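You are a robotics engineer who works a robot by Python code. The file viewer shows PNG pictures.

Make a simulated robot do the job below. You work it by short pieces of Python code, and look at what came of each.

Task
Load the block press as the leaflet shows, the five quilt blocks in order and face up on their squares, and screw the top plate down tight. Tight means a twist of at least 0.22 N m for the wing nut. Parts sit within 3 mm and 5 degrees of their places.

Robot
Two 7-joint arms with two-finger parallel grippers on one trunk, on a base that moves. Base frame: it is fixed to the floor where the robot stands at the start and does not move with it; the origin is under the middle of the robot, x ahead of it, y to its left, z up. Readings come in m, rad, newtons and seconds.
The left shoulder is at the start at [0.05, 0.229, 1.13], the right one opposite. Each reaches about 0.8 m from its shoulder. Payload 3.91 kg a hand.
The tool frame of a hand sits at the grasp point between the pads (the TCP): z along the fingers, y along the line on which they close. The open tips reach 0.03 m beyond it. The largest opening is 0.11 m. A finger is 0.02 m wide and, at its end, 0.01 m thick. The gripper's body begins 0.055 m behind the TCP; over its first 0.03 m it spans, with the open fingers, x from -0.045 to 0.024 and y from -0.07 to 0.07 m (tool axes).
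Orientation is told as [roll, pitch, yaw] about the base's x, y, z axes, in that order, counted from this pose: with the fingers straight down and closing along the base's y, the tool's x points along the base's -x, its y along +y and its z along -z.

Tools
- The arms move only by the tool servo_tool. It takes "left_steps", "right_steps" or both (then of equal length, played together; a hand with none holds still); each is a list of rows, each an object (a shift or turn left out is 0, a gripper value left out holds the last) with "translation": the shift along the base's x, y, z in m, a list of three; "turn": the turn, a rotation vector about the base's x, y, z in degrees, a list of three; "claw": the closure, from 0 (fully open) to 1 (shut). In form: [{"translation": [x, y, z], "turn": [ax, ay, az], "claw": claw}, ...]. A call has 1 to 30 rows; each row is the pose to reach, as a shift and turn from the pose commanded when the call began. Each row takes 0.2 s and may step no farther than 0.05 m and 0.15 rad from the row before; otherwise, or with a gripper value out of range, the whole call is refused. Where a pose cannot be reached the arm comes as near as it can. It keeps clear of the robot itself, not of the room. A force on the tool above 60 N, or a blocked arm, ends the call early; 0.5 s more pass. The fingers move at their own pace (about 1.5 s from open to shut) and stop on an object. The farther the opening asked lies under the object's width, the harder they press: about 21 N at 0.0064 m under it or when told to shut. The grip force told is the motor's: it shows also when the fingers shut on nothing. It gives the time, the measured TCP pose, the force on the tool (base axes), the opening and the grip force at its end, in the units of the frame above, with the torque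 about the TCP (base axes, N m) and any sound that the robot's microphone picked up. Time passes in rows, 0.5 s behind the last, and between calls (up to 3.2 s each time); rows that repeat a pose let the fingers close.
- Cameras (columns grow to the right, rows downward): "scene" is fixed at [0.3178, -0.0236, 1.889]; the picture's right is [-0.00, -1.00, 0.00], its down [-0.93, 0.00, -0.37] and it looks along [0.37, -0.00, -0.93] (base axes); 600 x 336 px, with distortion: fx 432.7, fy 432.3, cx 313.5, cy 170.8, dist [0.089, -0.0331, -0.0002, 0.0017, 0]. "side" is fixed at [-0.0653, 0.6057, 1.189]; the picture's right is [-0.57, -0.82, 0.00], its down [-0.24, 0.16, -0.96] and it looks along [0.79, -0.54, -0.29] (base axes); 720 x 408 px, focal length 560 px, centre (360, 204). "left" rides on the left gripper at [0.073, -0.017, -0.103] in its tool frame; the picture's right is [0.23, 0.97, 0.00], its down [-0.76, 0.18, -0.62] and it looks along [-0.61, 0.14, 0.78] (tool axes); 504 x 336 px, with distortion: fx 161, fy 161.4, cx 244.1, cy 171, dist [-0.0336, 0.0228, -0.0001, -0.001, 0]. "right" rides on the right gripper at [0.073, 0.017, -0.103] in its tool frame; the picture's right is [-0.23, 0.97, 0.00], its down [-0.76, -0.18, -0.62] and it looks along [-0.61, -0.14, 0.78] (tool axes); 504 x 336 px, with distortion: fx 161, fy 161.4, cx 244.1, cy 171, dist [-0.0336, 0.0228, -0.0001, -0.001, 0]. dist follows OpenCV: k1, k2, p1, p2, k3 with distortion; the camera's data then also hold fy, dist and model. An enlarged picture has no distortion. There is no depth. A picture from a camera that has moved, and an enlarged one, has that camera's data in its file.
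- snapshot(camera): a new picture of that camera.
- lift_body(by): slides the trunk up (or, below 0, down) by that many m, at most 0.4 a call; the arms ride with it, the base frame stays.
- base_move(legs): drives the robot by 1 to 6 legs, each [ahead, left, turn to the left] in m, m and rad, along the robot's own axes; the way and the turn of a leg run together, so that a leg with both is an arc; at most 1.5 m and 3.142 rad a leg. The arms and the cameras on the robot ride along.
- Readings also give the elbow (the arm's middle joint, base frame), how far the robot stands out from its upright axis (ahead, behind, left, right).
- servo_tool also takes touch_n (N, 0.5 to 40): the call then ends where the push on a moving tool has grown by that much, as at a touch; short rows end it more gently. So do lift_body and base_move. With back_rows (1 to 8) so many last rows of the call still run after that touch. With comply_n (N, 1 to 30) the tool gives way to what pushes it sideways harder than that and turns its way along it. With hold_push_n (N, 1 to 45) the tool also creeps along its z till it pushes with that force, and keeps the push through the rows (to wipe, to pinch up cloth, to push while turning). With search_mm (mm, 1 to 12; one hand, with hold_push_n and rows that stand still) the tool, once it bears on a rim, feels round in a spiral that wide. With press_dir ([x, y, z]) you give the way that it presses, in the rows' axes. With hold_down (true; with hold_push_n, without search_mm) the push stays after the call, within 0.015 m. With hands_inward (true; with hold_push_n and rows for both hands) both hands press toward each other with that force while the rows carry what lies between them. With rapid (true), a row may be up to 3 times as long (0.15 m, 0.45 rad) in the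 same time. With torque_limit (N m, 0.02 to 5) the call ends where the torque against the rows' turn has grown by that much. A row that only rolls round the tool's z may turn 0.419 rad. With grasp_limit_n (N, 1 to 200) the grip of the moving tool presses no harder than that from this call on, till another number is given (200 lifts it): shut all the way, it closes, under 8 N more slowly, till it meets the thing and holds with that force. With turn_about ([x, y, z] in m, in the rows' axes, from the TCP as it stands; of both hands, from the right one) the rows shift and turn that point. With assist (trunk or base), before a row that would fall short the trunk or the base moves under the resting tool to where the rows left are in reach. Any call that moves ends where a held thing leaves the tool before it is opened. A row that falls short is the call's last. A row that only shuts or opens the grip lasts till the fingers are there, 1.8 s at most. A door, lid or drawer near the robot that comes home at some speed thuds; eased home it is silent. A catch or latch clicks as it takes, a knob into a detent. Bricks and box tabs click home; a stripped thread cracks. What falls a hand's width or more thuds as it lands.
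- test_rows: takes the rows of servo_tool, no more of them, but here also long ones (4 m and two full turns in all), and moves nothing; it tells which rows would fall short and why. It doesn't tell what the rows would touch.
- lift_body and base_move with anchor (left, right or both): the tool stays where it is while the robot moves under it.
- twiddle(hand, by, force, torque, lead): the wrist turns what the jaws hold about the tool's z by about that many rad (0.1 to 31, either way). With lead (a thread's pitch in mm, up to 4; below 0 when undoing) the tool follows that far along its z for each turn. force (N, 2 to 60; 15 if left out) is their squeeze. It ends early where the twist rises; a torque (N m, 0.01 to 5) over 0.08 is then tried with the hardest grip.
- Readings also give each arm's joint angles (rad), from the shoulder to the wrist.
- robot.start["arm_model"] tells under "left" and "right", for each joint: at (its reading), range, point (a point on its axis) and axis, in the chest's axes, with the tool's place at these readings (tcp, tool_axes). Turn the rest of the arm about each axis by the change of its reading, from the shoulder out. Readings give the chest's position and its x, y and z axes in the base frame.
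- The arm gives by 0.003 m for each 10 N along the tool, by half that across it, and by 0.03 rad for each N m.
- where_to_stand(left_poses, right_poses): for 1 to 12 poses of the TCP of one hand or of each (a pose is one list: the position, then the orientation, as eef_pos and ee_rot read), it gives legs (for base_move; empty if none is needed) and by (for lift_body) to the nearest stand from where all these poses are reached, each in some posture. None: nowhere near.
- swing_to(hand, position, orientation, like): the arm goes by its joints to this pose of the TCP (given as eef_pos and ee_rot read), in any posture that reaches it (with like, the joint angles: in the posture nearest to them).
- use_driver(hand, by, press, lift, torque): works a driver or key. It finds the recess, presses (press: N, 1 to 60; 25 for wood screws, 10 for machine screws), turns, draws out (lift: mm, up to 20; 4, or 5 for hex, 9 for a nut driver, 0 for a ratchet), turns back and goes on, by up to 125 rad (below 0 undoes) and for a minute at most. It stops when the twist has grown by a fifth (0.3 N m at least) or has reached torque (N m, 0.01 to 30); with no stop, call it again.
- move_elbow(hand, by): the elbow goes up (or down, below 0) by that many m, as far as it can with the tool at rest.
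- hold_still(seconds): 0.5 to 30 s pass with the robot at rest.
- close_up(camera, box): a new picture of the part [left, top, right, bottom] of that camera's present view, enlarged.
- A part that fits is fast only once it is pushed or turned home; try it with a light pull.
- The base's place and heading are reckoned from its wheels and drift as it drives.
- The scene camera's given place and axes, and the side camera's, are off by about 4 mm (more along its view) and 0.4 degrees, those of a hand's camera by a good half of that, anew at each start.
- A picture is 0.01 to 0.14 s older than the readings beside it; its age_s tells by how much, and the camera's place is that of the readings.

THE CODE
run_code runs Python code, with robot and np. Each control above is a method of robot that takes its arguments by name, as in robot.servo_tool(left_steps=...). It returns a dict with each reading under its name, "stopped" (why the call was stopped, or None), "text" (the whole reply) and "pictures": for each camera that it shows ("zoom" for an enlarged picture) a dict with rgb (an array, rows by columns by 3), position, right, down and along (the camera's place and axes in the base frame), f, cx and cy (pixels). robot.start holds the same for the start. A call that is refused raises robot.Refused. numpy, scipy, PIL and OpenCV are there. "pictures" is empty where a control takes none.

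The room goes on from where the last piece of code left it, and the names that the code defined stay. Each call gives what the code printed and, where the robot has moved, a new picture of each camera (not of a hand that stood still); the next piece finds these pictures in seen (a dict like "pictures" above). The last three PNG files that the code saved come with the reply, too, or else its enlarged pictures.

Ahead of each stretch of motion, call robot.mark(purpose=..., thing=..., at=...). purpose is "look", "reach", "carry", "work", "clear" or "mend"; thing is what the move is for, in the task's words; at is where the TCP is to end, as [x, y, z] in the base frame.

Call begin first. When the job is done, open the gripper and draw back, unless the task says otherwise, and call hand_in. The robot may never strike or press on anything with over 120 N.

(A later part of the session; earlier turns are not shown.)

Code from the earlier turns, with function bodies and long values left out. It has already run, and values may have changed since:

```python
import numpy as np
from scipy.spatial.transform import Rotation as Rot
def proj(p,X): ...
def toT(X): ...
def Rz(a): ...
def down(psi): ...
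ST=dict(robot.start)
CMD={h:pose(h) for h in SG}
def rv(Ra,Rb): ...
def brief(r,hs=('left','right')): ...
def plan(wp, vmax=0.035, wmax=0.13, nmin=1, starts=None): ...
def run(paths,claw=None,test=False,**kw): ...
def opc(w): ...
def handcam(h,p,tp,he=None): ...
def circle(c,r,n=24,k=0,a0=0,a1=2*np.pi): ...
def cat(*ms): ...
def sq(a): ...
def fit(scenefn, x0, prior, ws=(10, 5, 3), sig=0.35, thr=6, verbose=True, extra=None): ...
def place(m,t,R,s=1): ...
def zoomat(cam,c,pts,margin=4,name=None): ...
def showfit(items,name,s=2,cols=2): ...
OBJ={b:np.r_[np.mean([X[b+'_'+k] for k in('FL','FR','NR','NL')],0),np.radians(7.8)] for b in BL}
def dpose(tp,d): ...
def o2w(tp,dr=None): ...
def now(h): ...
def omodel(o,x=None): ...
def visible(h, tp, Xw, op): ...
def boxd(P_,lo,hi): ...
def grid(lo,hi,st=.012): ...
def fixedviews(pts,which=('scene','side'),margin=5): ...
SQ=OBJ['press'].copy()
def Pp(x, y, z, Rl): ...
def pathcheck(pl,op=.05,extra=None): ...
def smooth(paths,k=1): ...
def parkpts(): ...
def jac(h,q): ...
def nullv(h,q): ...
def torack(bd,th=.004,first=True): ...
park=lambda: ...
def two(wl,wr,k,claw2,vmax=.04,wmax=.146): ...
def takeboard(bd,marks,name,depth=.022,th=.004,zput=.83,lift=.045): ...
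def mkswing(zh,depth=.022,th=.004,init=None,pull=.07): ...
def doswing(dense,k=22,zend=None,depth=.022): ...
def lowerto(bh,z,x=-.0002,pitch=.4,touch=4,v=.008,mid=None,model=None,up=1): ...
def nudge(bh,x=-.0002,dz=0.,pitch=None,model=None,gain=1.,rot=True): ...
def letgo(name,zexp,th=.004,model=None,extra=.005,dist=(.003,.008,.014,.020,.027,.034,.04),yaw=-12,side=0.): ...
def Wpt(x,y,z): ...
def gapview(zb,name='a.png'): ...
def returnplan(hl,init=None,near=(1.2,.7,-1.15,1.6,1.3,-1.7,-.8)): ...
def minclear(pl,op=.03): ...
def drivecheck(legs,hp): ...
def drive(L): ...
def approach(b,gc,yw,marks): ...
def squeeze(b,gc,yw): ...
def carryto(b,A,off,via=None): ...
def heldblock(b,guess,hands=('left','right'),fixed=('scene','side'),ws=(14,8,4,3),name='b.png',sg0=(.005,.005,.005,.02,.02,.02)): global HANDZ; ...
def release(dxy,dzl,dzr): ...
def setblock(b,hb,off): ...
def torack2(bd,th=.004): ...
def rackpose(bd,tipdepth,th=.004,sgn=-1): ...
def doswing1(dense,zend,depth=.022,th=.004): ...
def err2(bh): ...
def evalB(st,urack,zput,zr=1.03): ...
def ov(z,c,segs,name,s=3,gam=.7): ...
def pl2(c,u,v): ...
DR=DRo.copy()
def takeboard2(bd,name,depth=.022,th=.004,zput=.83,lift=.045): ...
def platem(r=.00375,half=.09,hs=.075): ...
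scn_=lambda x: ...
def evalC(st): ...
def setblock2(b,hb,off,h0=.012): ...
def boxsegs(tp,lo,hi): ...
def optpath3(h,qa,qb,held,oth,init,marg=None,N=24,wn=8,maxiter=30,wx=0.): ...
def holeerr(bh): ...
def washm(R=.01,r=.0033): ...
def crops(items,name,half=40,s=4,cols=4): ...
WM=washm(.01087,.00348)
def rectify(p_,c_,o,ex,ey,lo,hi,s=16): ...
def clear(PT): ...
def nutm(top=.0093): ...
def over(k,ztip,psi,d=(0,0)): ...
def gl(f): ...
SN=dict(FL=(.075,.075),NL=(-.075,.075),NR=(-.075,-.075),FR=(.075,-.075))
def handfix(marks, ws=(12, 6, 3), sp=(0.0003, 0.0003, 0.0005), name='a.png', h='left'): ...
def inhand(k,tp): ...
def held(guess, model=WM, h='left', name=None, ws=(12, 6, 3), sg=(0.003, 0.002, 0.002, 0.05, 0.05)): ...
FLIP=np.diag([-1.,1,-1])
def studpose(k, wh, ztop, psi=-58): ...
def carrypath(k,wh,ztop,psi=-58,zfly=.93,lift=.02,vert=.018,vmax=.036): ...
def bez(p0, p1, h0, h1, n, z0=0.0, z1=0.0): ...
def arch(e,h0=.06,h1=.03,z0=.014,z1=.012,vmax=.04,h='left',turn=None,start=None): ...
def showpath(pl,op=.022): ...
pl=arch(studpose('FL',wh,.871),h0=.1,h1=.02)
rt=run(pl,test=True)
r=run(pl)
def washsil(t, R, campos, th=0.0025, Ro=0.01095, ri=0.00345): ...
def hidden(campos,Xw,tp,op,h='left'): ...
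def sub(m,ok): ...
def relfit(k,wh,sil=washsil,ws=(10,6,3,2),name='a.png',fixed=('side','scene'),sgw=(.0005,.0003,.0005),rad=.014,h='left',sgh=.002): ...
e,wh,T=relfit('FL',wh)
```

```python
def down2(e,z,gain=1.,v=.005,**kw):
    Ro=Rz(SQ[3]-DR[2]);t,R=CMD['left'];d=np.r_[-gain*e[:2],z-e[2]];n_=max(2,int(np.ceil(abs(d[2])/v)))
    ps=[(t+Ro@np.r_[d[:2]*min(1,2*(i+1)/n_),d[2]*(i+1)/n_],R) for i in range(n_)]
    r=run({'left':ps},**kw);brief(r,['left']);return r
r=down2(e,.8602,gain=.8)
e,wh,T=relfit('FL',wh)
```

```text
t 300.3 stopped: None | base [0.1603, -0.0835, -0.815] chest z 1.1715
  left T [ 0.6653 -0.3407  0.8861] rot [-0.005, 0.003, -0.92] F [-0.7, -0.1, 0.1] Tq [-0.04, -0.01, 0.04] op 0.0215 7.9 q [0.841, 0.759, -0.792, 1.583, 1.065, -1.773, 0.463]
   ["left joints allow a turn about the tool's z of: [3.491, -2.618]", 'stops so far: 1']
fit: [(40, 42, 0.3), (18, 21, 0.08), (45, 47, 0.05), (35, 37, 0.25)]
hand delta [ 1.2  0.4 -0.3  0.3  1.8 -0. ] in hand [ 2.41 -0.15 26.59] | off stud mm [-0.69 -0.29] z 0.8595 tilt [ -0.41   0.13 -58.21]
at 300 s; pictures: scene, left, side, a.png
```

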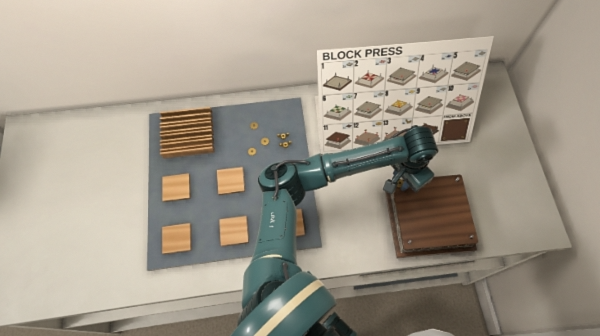

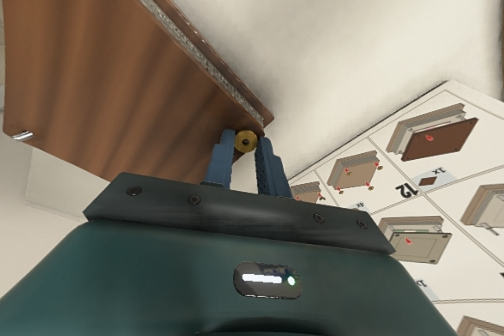

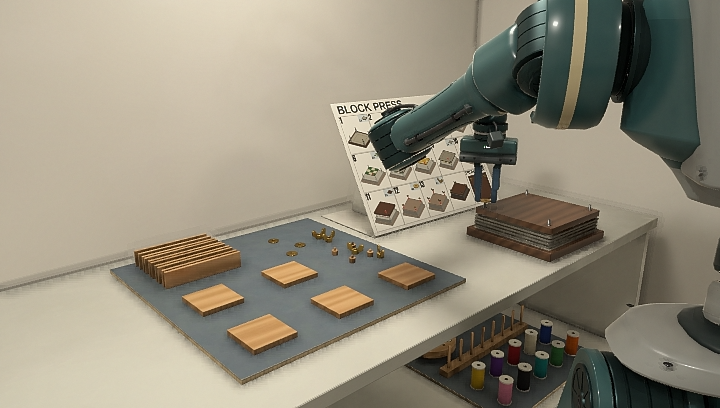

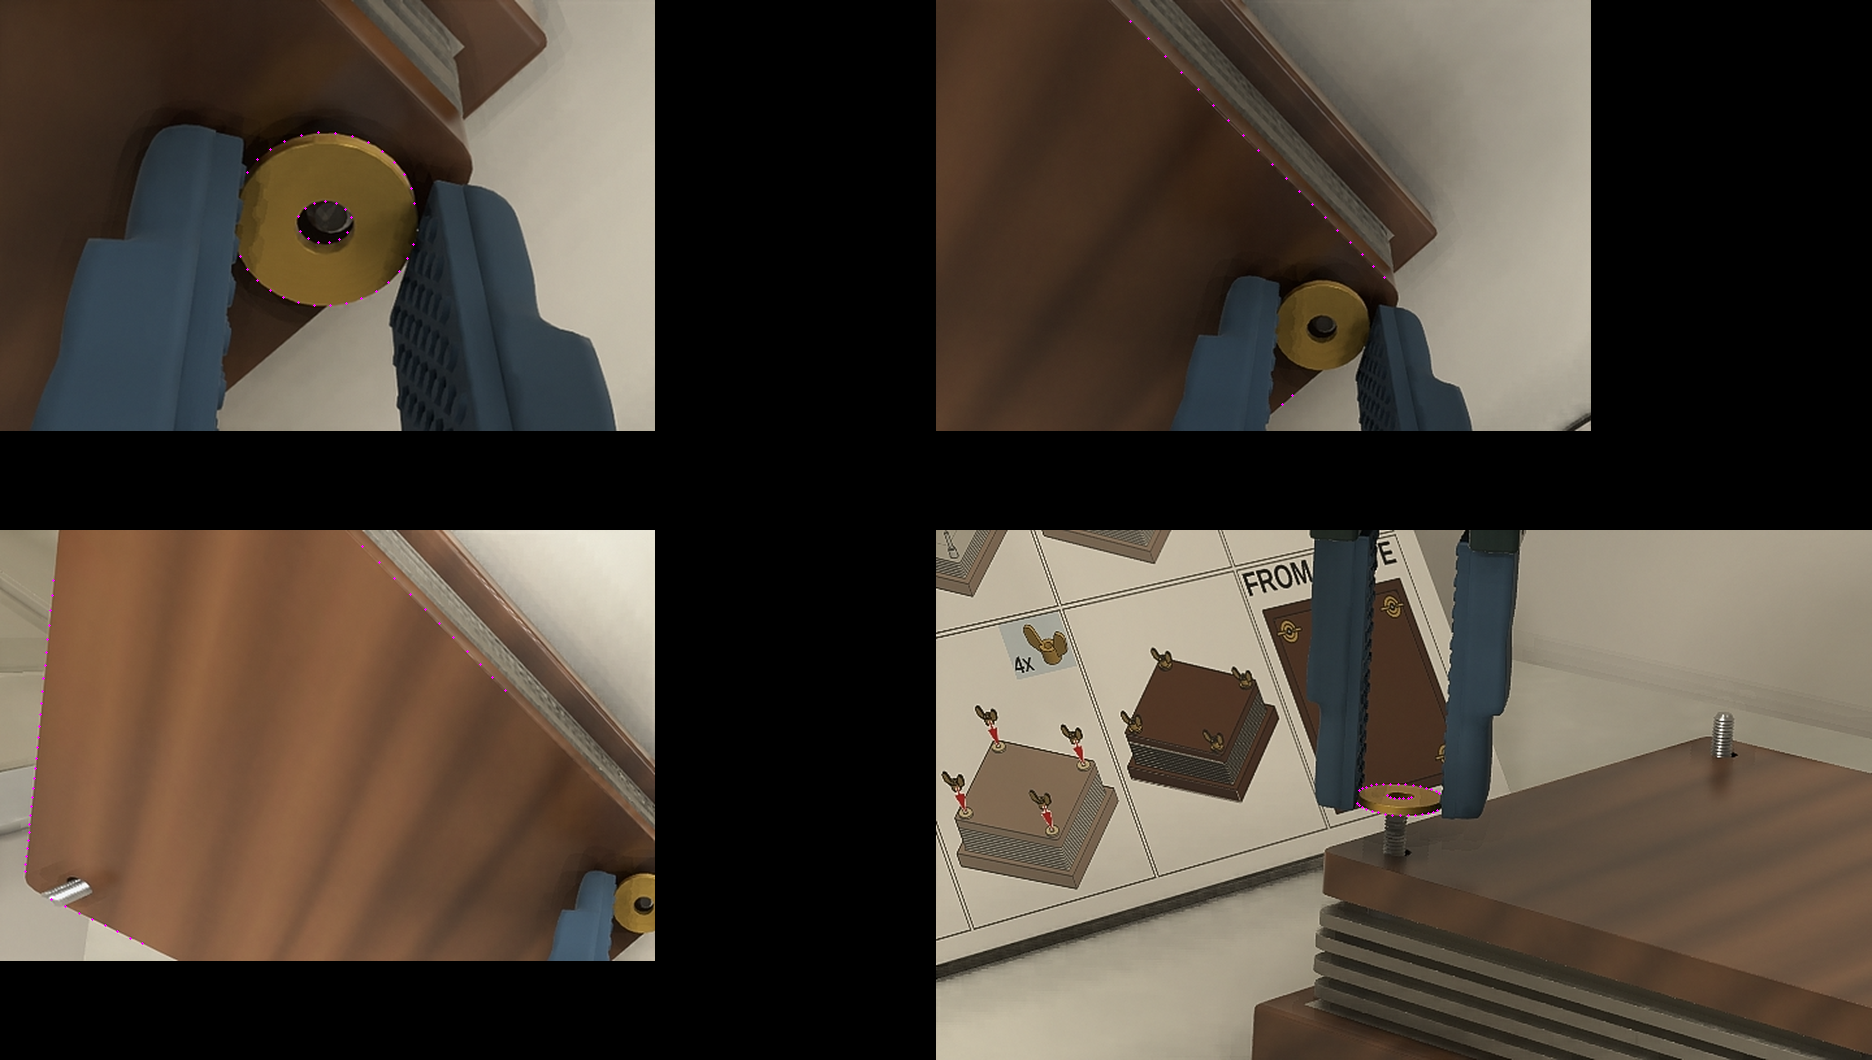

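```python
r=down2(e,.8487,gain=.6,v=.003,touch_n=4)
e,wh,T=relfit('FL',wh,sgw=(.001,.0005,.001))
```

```text
t 301.4 stopped: None | base [0.1603, -0.0835, -0.815] chest z 1.1715
  left T [ 0.6668 -0.3394  0.8758] rot [-0.004, 0.002, -0.92] F [2.6, 0.9, 0.1] Tq [0.03, -0.05, 0.01] op 0.0215 7.7 q [0.826, 0.757, -0.799, 1.578, 1.051, -1.752, 0.461]
   ["left joints allow a turn about the tool's z of: [3.491, -2.793]", 'stops so far: 1']
fit: [(34, 39, 0.29), (23, 23, 0.21), (17, 18, 0.11), (32, 36, 0.4)]
hand delta [ 1.  -0.2  0.1 -2.1  0.7 -1.1] in hand [ 2.36 -0.13 26.65] | off stud mm [-0.43  0.03] z 0.8501 tilt [ -0.31  -0.06 -58.26]
at 301 s; pictures: scene, left, side, a.png
```

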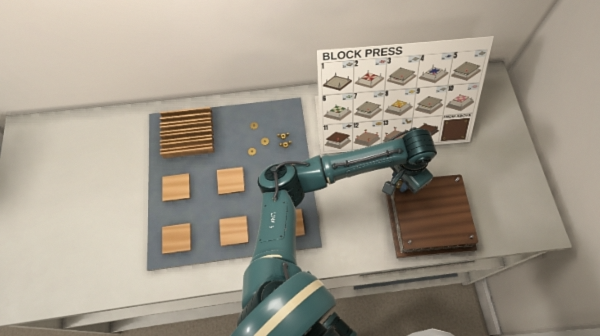

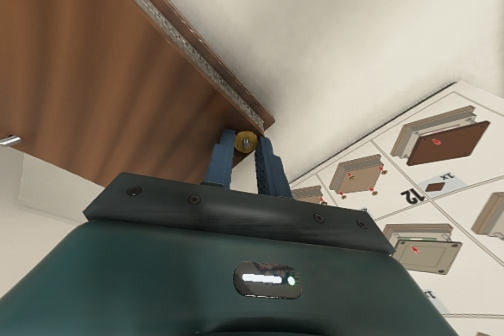

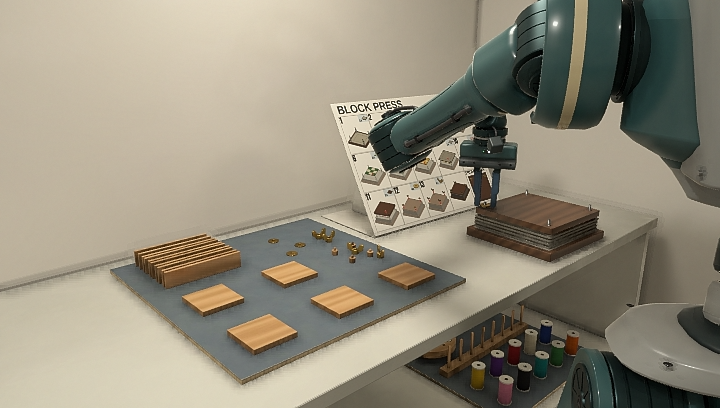

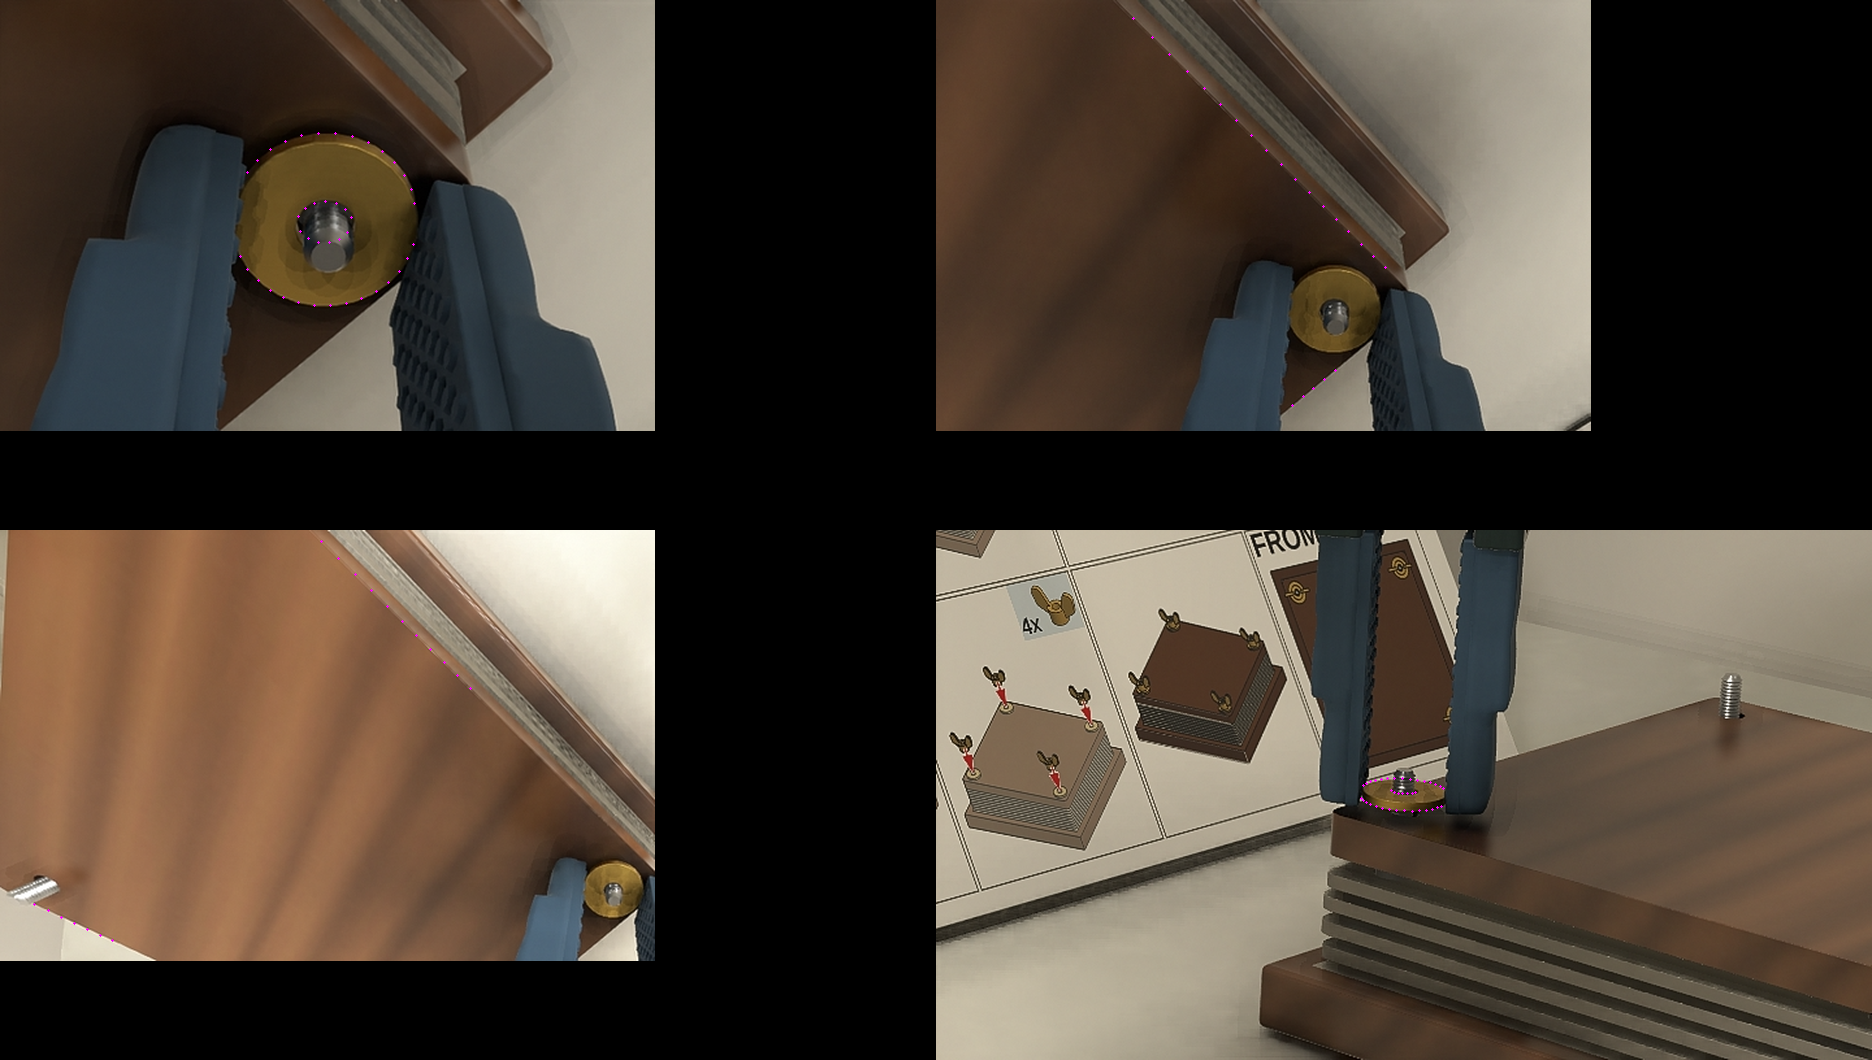

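```python
LEFTN=['n1','n2','n3','n4']
def nutclear(pl,op,skip=()):
    o_={}
    for k in LEFTN:
        if k in skip: continue
        t,R=OBJ[k][:3],Rz(OBJ[k][3]);d=9
        for tp_ in pl['left']:
            T_=o2w(tp_);Pn=(FING(op)@T_[1].T+T_[0]-t)@R;d=min(d,boxd(Pn,[-.0175,-.0015,-.009],[.0175,.0015,.011]).min(),boxd(Pn,[-.007,-.007,-.009],[.007,.007,0]).min())
        o_[k]=round(float(d),4)
    print('nuts',o_);return min(o_.values()) if o_ else 1
FING=lambda op:np.concatenate([grid([-.01,op/2,.0],[.01,op/2+.01,.03],.0034),grid([-.01,-op/2-.01,.0],[.01,-op/2,.03],.0034)])
def dense_(pl,k=3):
    ps=[CMD['left']]+pl['left'];out=[]
    for (p0,R0_),(p1,R1) in zip(ps[:-1],ps[1:]):
        out+=[(p0+(p1-p0)*f,Rot.from_rotvec(f*rv(R1,R0_)).as_matrix()@R0_) for f in np.arange(1,k+1)/k]
    return {'left':out}
def towasher(k,name,psi=-75,op=.032,z=.804):
    e_=over(k,z,psi);pl=arch(e_,h0=.025,h1=.10,z0=.016,z1=.014);showpath(pl,op);assert nutclear(dense_(pl),op)>.01
    pl={'left':[CMD['left']]*2+pl['left']}
    rt=run(pl,test=True);assert 'every row' in rt['text']
    robot.mark(purpose='reach',thing=name,at=list(map(float,over(k,.788,psi)[0])))
    r=run(pl,claw={'left':opc(op)});brief(r,['left']);assert not r['stopped']
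def lookstud(ks,name='b.png',zc=.85):
    its=[]
    for k in ks:
        for p_,c_ in fixedviews([Wpt(*SN[k],zc)]): its.append((p_,c_,*place(circle([0,0,0],.011,24),Wpt(*SN[k],.8462),np.eye(3))))
    crops(its,name,70,3,4)
towasher('w2','second washer')
tp=handfix([['w2'],['w3'],['w1']],ws=(24,12,6,3),sp=(.001,.001,.002));print(inhand('w2',tp))
lookstud(['FL'])
```

```text
17 [0.672, -0.337, 0.883] [0.673, -0.335, 0.896] [0.683, -0.318, 0.903] [0.696, -0.296, 0.908] [0.711, -0.27, 0.912] [0.728, -0.241, 0.915] [0.746, -0.21, 0.916] [0.765, -0.178, 0.917] [0.785, -0.145, 0.916] [0.804, -0.112, 0.913] [0.822, -0.081, 0.908] [0.839, -0.053, 0.9] [0.853, -0.029, 0.888] [0.863, -0.011, 0.873] [0.868, -0.003, 0.855] [0.868, -0.003, 0.841] [0.868, -0.003, 0.834]
left {'rack': 0.103, 'leaf': 0.04, 'table': 0.001, 'studs': 0.0, 'wall': 0.098}
nuts {'n1': 0.0285, 'n2': 0.0227, 'n3': 0.0685, 'n4': 0.0892}
test: every row is in reach
t 305.8 stopped: None | base [0.1603, -0.0835, -0.815] chest z 1.1715
  left T [ 0.8642 -0.0069  0.8327] rot [0.005, 0.002, -1.18] F [-0.1, -0.3, -0.3] Tq [-0.01, 0.0, -0.02] op 0.0323 0.0 q [0.293, 1.471, -0.67, 1.218, 1.606, -1.185, -0.675]
   ["left joints allow a turn about the tool's z of: [2.269, -3.665]", 'stops so far: 1']
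fit: [(52, 52, 0.21), (43, 52, 0.65), (52, 52, 0.11)]
drift step mm/mrad [0.1 0.2 0.2] hand [array([ 0. ,  0. , -0.1,  1.1,  1.2, -0.1])] base [  0.1521  -0.1029 -54.2735]
hand [ 0.8689 -0.0035  0.8326] [  0.24   0.2  -75.21]
[ 0.0009 -0.0009  0.0423]
at 306 s; pictures: scene, left, side, a.png, b.png
```

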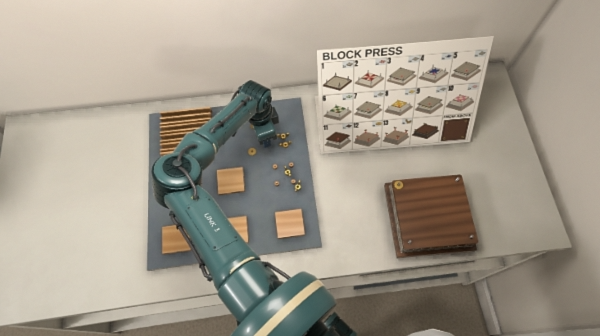

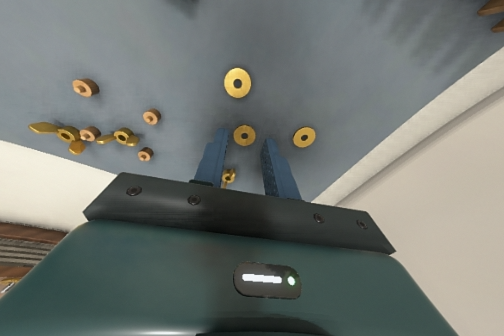

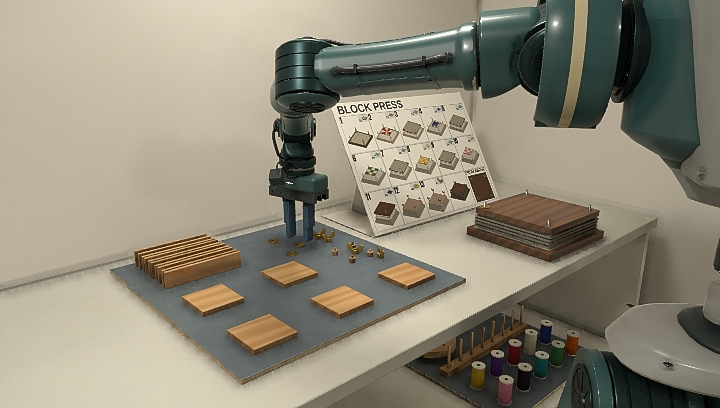

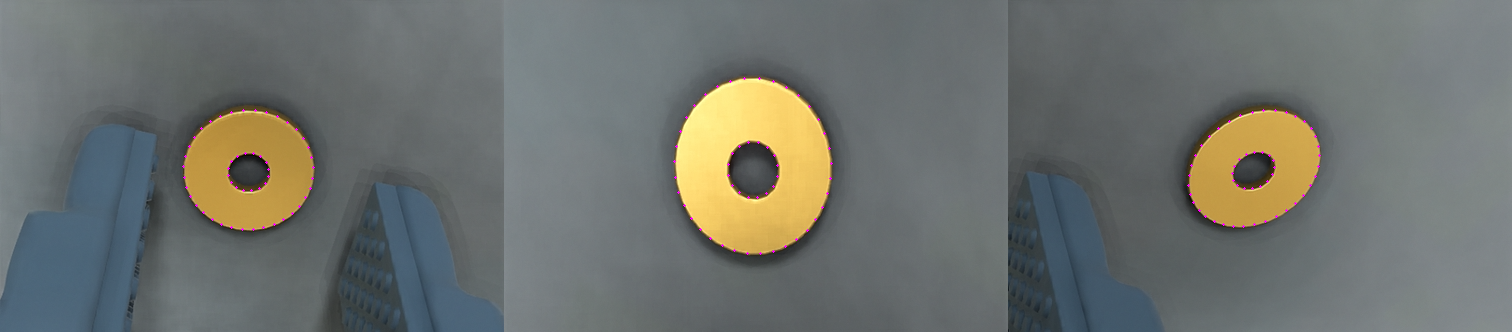

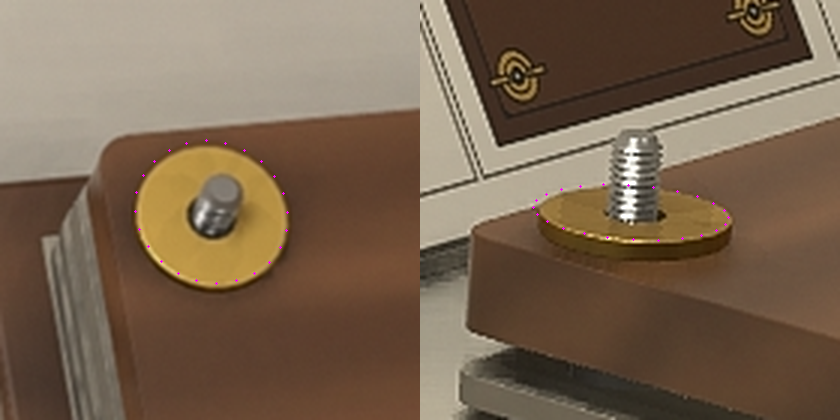

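```python
def tomat(k,tp,gap=.0003,gain=.5):
    d=inhand(k,tp);t,R=CMD['left'];dz=d[2]+.0025-.03-gap;lat=gain*(R@np.r_[d[:2],0]);n_=4
    ps=[(t+lat*min(1,2*f)+[0,0,-dz*f],R) for f in(.32,.62,.84,1.)]
    r=run({'left':ps},touch_n=4);brief(r,['left']);return r
r=tomat('w2',tp)
tp=handfix([['w2'],['w3'],['w1']]);print(inhand('w2',tp))
for p_,c_ in fixedviews([OBJ['w2'][:3]],('side',)): ov(p_,c_,boxsegs(tp,[-.01,.016,0],[.01,.026,.03])+boxsegs(tp,[-.01,-.026,0],[.01,-.016,.03]),'b.png',2)
```

```text
t 307.0 stopped: None | base [0.1603, -0.0835, -0.815] chest z 1.1715
  left T [ 0.8615 -0.0069  0.8181] rot [0.005, 0.002, -1.179] F [-0.7, -0.1, 0.3] Tq [0.01, 0.01, 0.0] op 0.0323 0.0 q [0.283, 1.449, -0.677, 1.203, 1.595, -1.161, -0.677]
   ["left joints allow a turn about the tool's z of: [2.269, -3.665]", 'stops so far: 1']
fit: [(52, 52, 0.21), (40, 49, 0.43), (52, 52, 0.17)]
drift step mm/mrad [0.2 0.1 0. ] hand [array([ 0.6,  0.2, -0.4,  0.2,  1.8,  0. ])] base [  0.1523  -0.1028 -54.2718]
hand [ 0.8674 -0.0026  0.8189] [  0.22   0.2  -75.14]
[-0.0003  0.0004  0.0286]
at 307 s; pictures: scene, left, side, a.png, b.png
```

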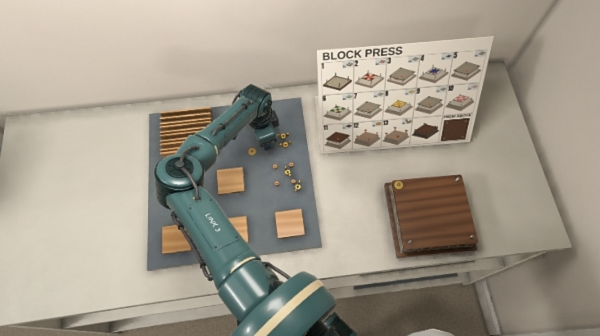

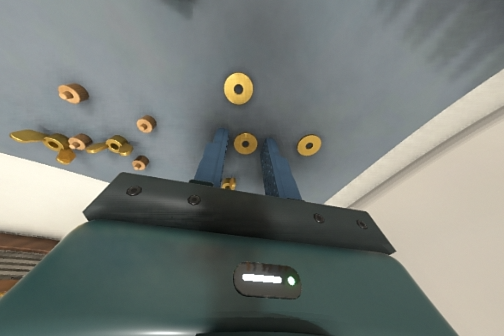

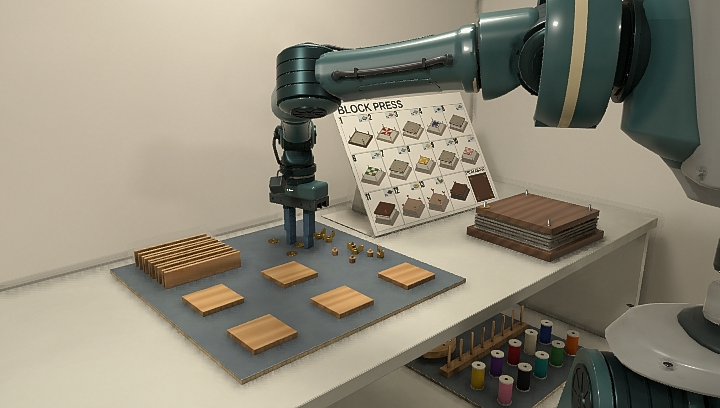

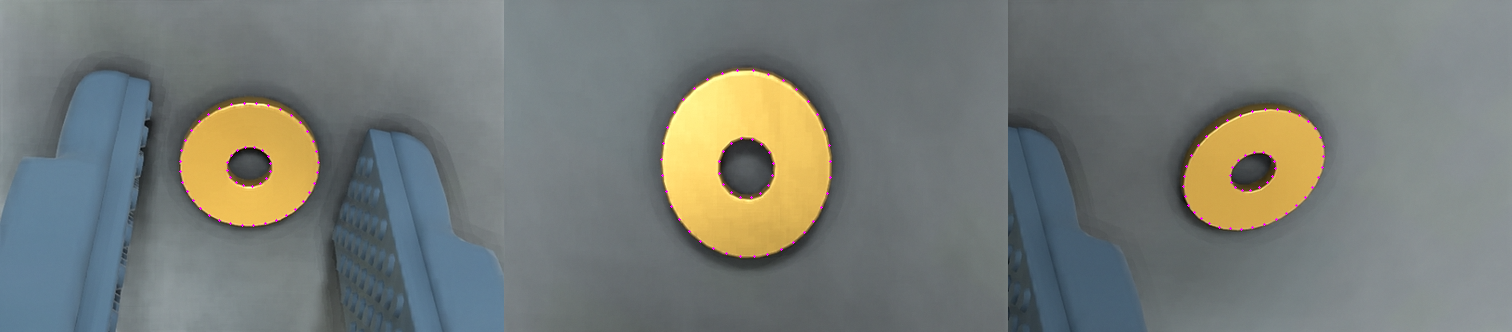

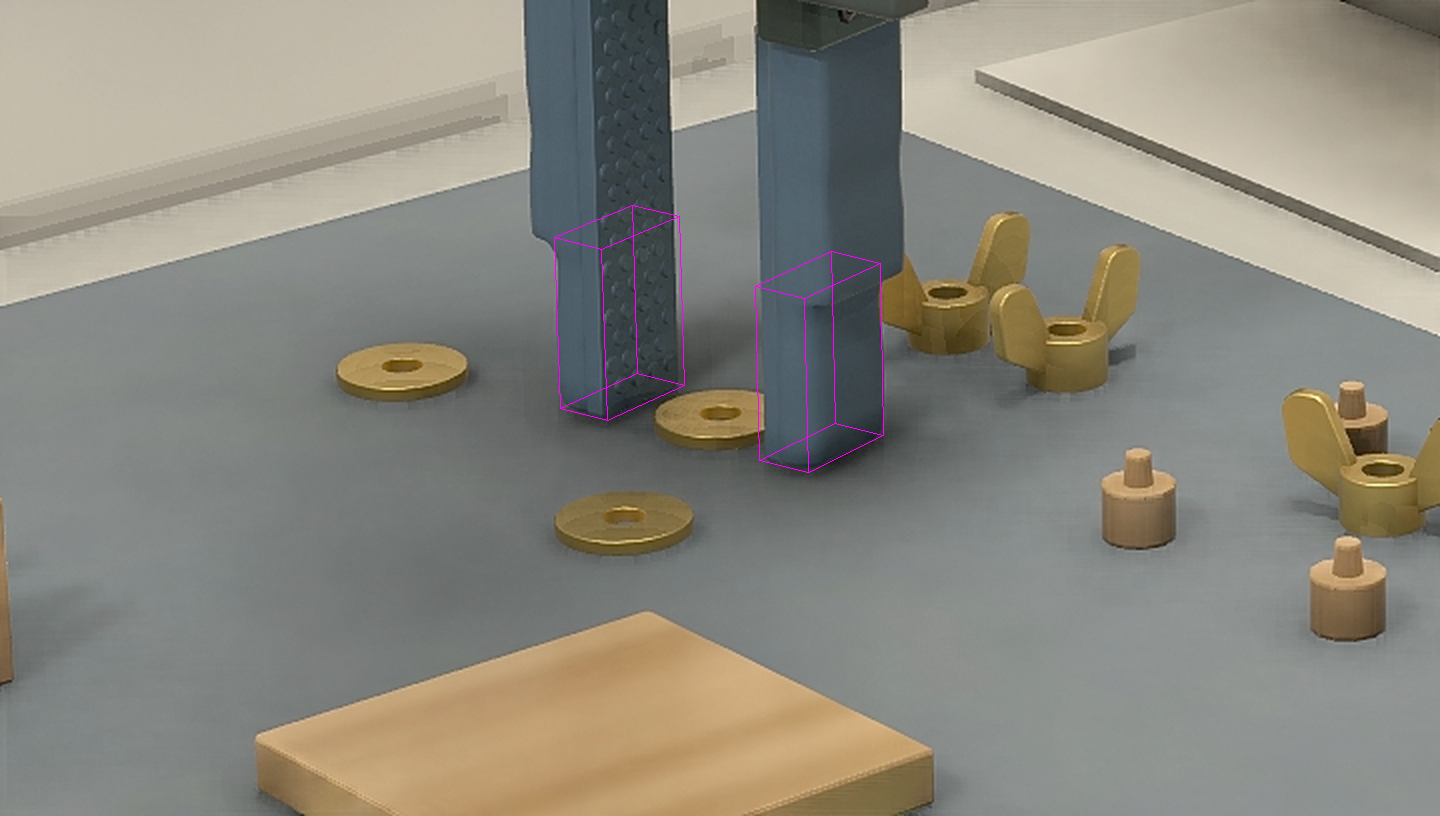

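```python
def pinch(k,tp,extra=.0002):
    d=inhand(k,tp);t,R=CMD['left'];dz=max(0,d[2]+.0025-.03+extra);P_=(t+[0,0,-dz],R)
    r=run({'left':[P_,P_,P_]},claw={'left':[opc(.032),opc(.032),1.0]},grasp_limit_n=9);brief(r,['left']);assert .018<r['left_opening']<.023
    return (np.array([d[0],0,d[2]-dz]),FLIP)
def heldw(wh,sil=washsil,name='a.png',h='left',sg=(.002,.001,.001,.03,.05),ws=(12,6,3,2)):
    p=robot.snapshot(camera=h)['pictures'][h];I=(np.zeros(3),np.eye(3));cam=handcam(h,p,I)
    m=sil(*wh,cam['position']);m=sub(m,hidden(cam['position'],place(m,*wh)[0],I,ST[h+'_opening']))
    z=zoomat(h,cam,[wh[0]+[x,y,0] for x,y in sq(.014)],3);c_=handcam(h,z,I);pose_=lambda x:dpose(wh,np.r_[x,0])
    sc_=lambda x:[(z,c_,*place(m,*pose_(x)))]
    x,sd=fit(sc_,np.zeros(5),lambda x:x/np.array(sg),ws=ws,sig=.5,thr=3)
    if name: showfit(sc_(x),name,2,1)
    t,R=pose_(x);print('in hand',(t*1000).round(2),'tilt',np.degrees(x[3:]).round(1));return t,R
wh=pinch('w2',tp)
wh=(heldw(wh)[0],FLIP)
```

```text
t 308.7 stopped: None | base [0.1603, -0.0835, -0.815] chest z 1.1715
  left T [ 0.8628 -0.0058  0.818 ] rot [0.001, 0.0, -1.18] F [-1.0, -0.8, 2.8] Tq [-0.04, 0.01, 0.03] op 0.0216 7.7 q [0.283, 1.445, -0.677, 1.194, 1.6, -1.164, -0.688]
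   ["left joints allow a turn about the tool's z of: [2.269, -3.665]", 'stops so far: 1']
fit: [(36, 40, 0.21)]
in hand [-2.43  0.23 29.13] tilt [1.1 4.6]
at 309 s; pictures: scene, left, side, a.png
```

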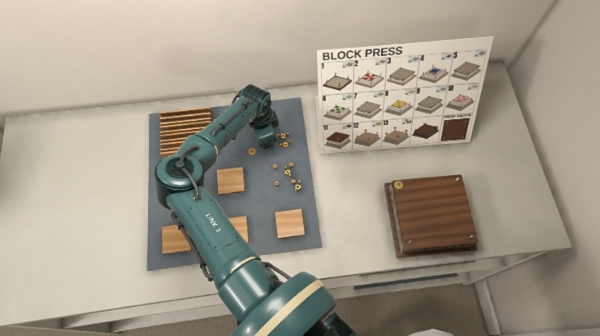

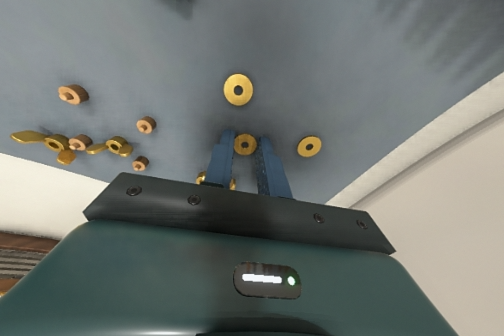

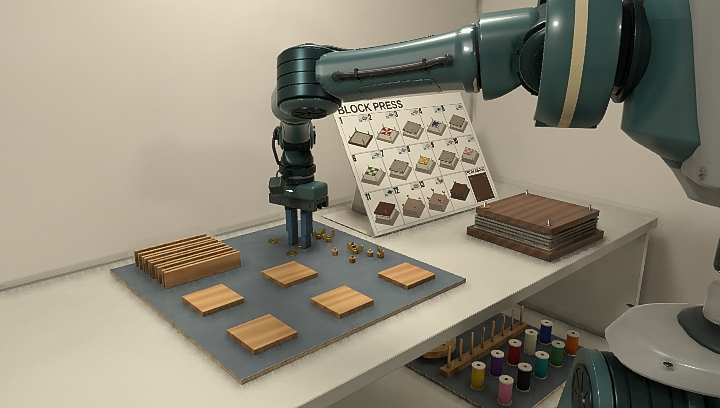

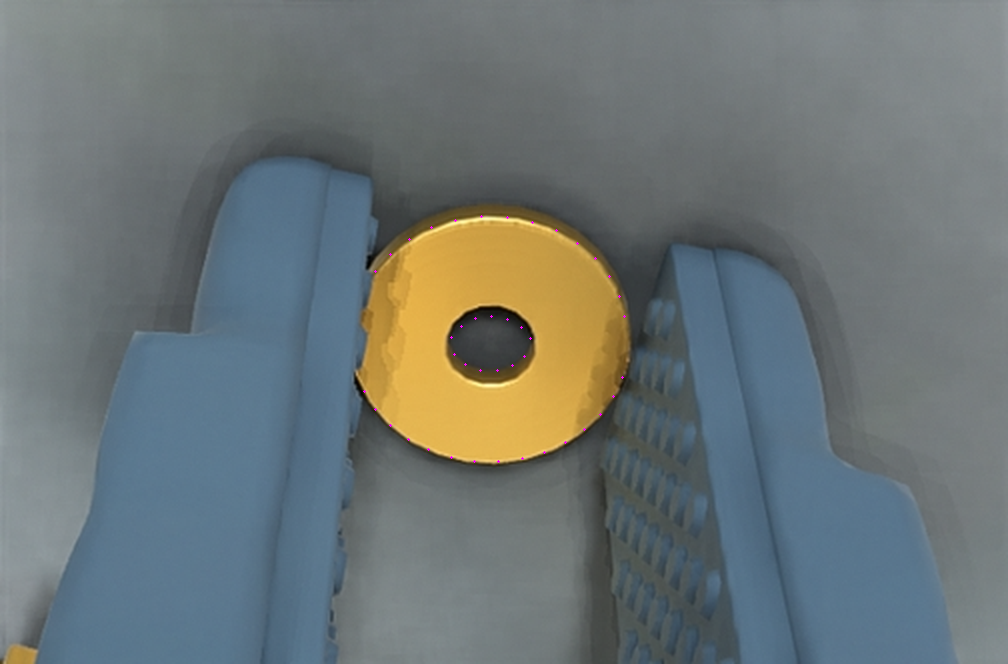

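```python
wh=(held((np.array([-.0012,0,.0277]),FLIP),sg=(.003,.0005,.0006,.02,.02),name=None)[0],FLIP)
def tostud(k,wh,name,z=.869):
    pl=arch(studpose(k,wh,z),h0=.11,h1=.02,z0=.016);showpath(pl);assert nutclear(dense_(pl),.022)>.008
    rt=run(pl,test=True);assert 'every row' in rt['text']
    robot.mark(purpose='carry',thing=name,at=list(map(float,studpose(k,wh,.848)[0])))
    r=run(pl);brief(r,['left']);assert not r['stopped'] and r['left_opening']>.018
tostud('FR',wh,'second washer')
e,wh,T=relfit('FR',wh)
```

```text
fit: [(45, 45, 0.13)]
in hand [-0.89 -0.15 27.65] tilt [-0.  -0.4] sd [0.2  0.06 0.37]
22 [0.867, -0.002, 0.824] [0.867, -0.002, 0.835] [0.865, -0.007, 0.851] [0.86, -0.02, 0.867] [0.851, -0.041, 0.88] [0.841, -0.066, 0.891] [0.829, -0.095, 0.899] [0.816, -0.126, 0.906] [0.802, -0.16, 0.912] [0.787, -0.194, 0.916] [0.773, -0.229, 0.919] [0.758, -0.264, 0.921] [0.743, -0.299, 0.922] [0.729, -0.333, 0.923] [0.716, -0.365, 0.922] [0.704, -0.395, 0.922] [0.692, -0.422, 0.92] [0.682, -0.445, 0.918] [0.674, -0.465, 0.915] [0.668, -0.481, 0.912] [0.666, -0.485, 0.902] [0.666, -0.485, 0.897]
left {'rack': 0.093, 'leaf': 0.019, 'table': 0.0, 'studs': 0.011, 'wall': 0.099}
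nuts {'n1': 0.0266, 'n2': 0.0229, 'n3': 0.0641, 'n4': 0.0944}
test: every row is in reach
t 313.6 stopped: None | base [0.1603, -0.0835, -0.815] chest z 1.1725
  left T [ 0.6605 -0.4874  0.8965] rot [-0.001, -0.004, -0.913] F [0.1, -0.7, -1.2] Tq [0.01, 0.06, 0.0] op 0.02 8.0 q [1.136, 0.293, -0.876, 0.908, 0.899, -1.703, 0.321]
   ["left joints allow a turn about the tool's z of: [3.316, -3.142]", 'stops so far: 1']
fit: [(13, 30, 1.51), (22, 22, 0.06), (39, 39, 0.07), (33, 35, 0.26), (1, 4, 1.14)]
hand delta [ 0.1  0.1  1.   3.7 -2.1  1. ] in hand [ 1.29  0.28 28.93] | off stud mm [-0.47  2.37] z 0.8681 tilt [  0.17  -0.13 -57.74]
at 314 s; pictures: scene, left, side, a.png
```

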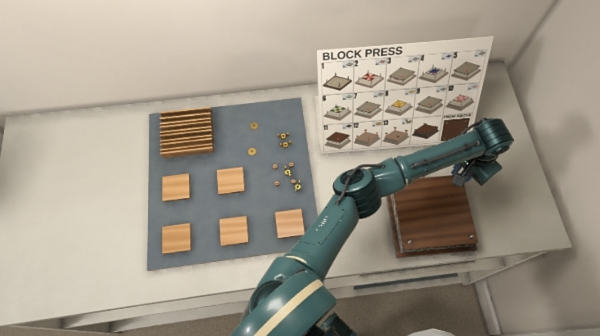

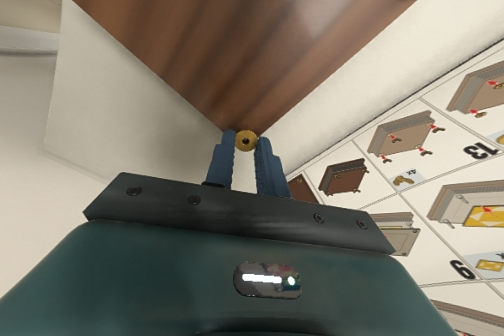

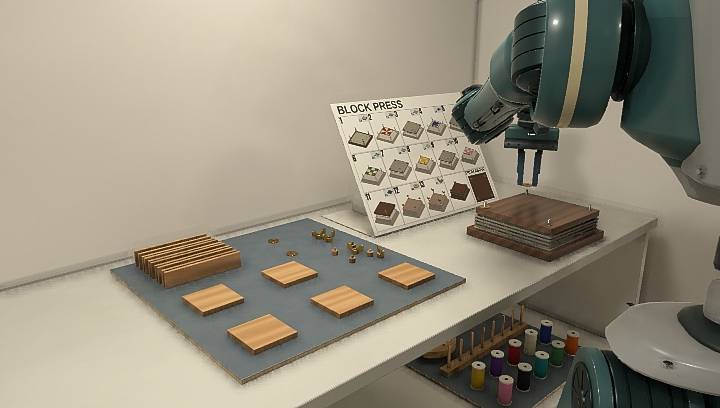

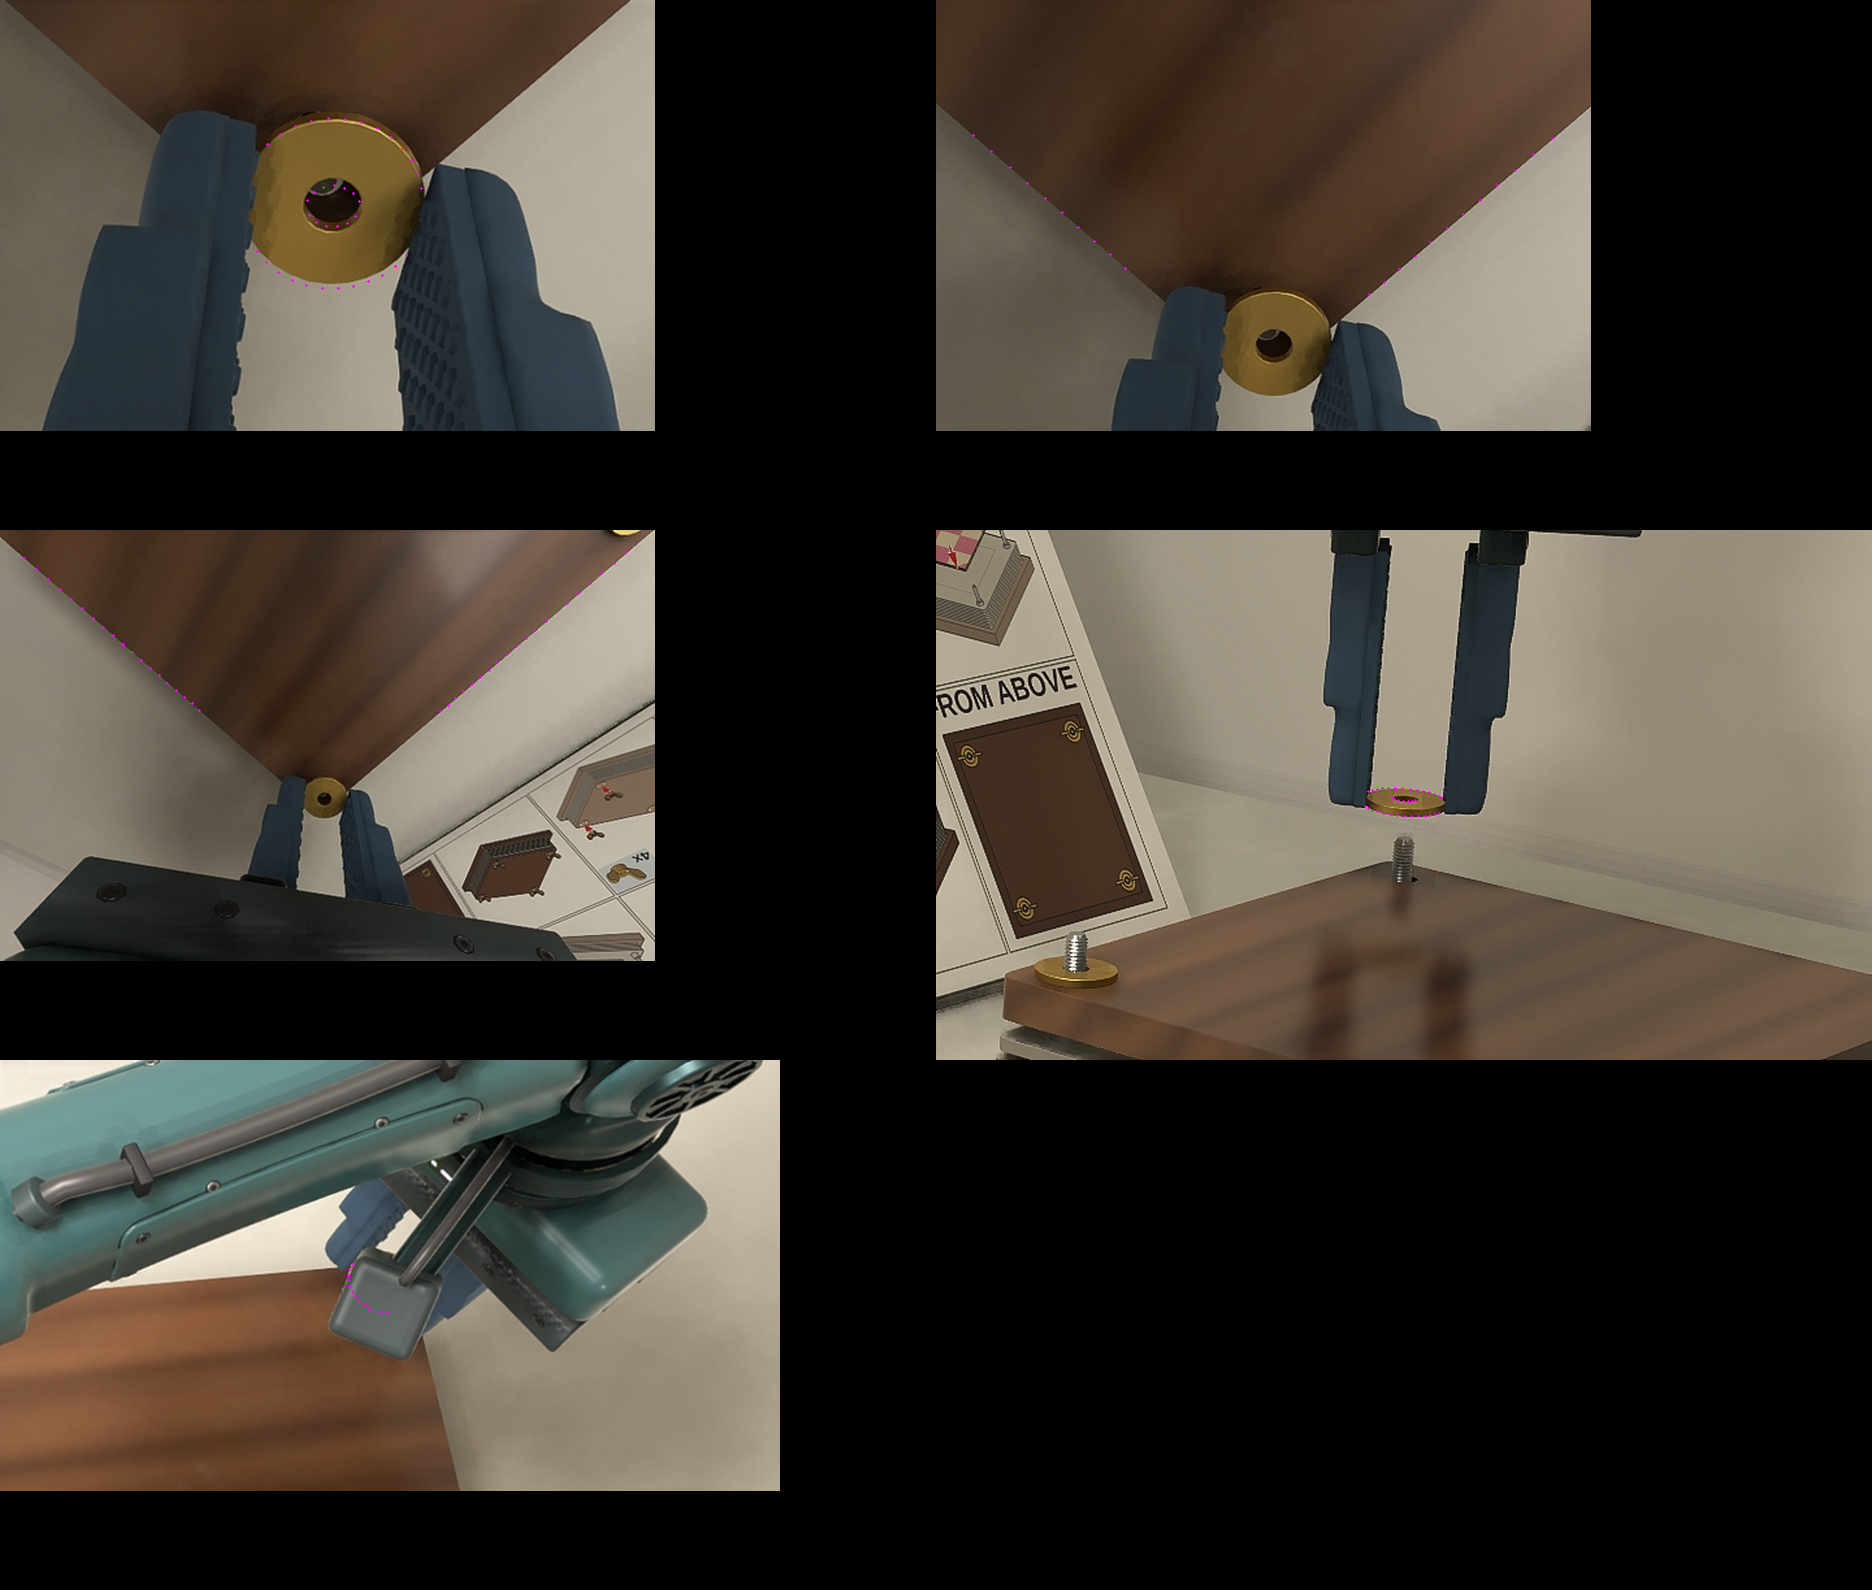

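```python
wh=(held((np.array([.0028,0,.0285]),FLIP),sg=(.003,.0007,.0015,.05,.05),name='b.png')[0],FLIP)
e,wh,T=relfit('FR',wh,fixed=('side',),ws=(5,3,2),sgw=(.001,.0005,.001))
```

```text
fit: [(37, 40, 0.13)]
in hand [ 2.94 -0.21 27.46] tilt [-0.1 -0.3] sd [0.34 0.09 0.66]
fit: [(34, 36, 0.25), (23, 23, 0.05), (38, 38, 0.09), (33, 34, 0.13)]
hand delta [ 0.6 -0.2  0.   2.1 -0.8  0.2] in hand [ 2.72 -0.15 27.72] | off stud mm [-1.14  2.96] z 0.8683 tilt [  0.06  -0.16 -57.78]
at 314 s; pictures: b.png, a.png
```

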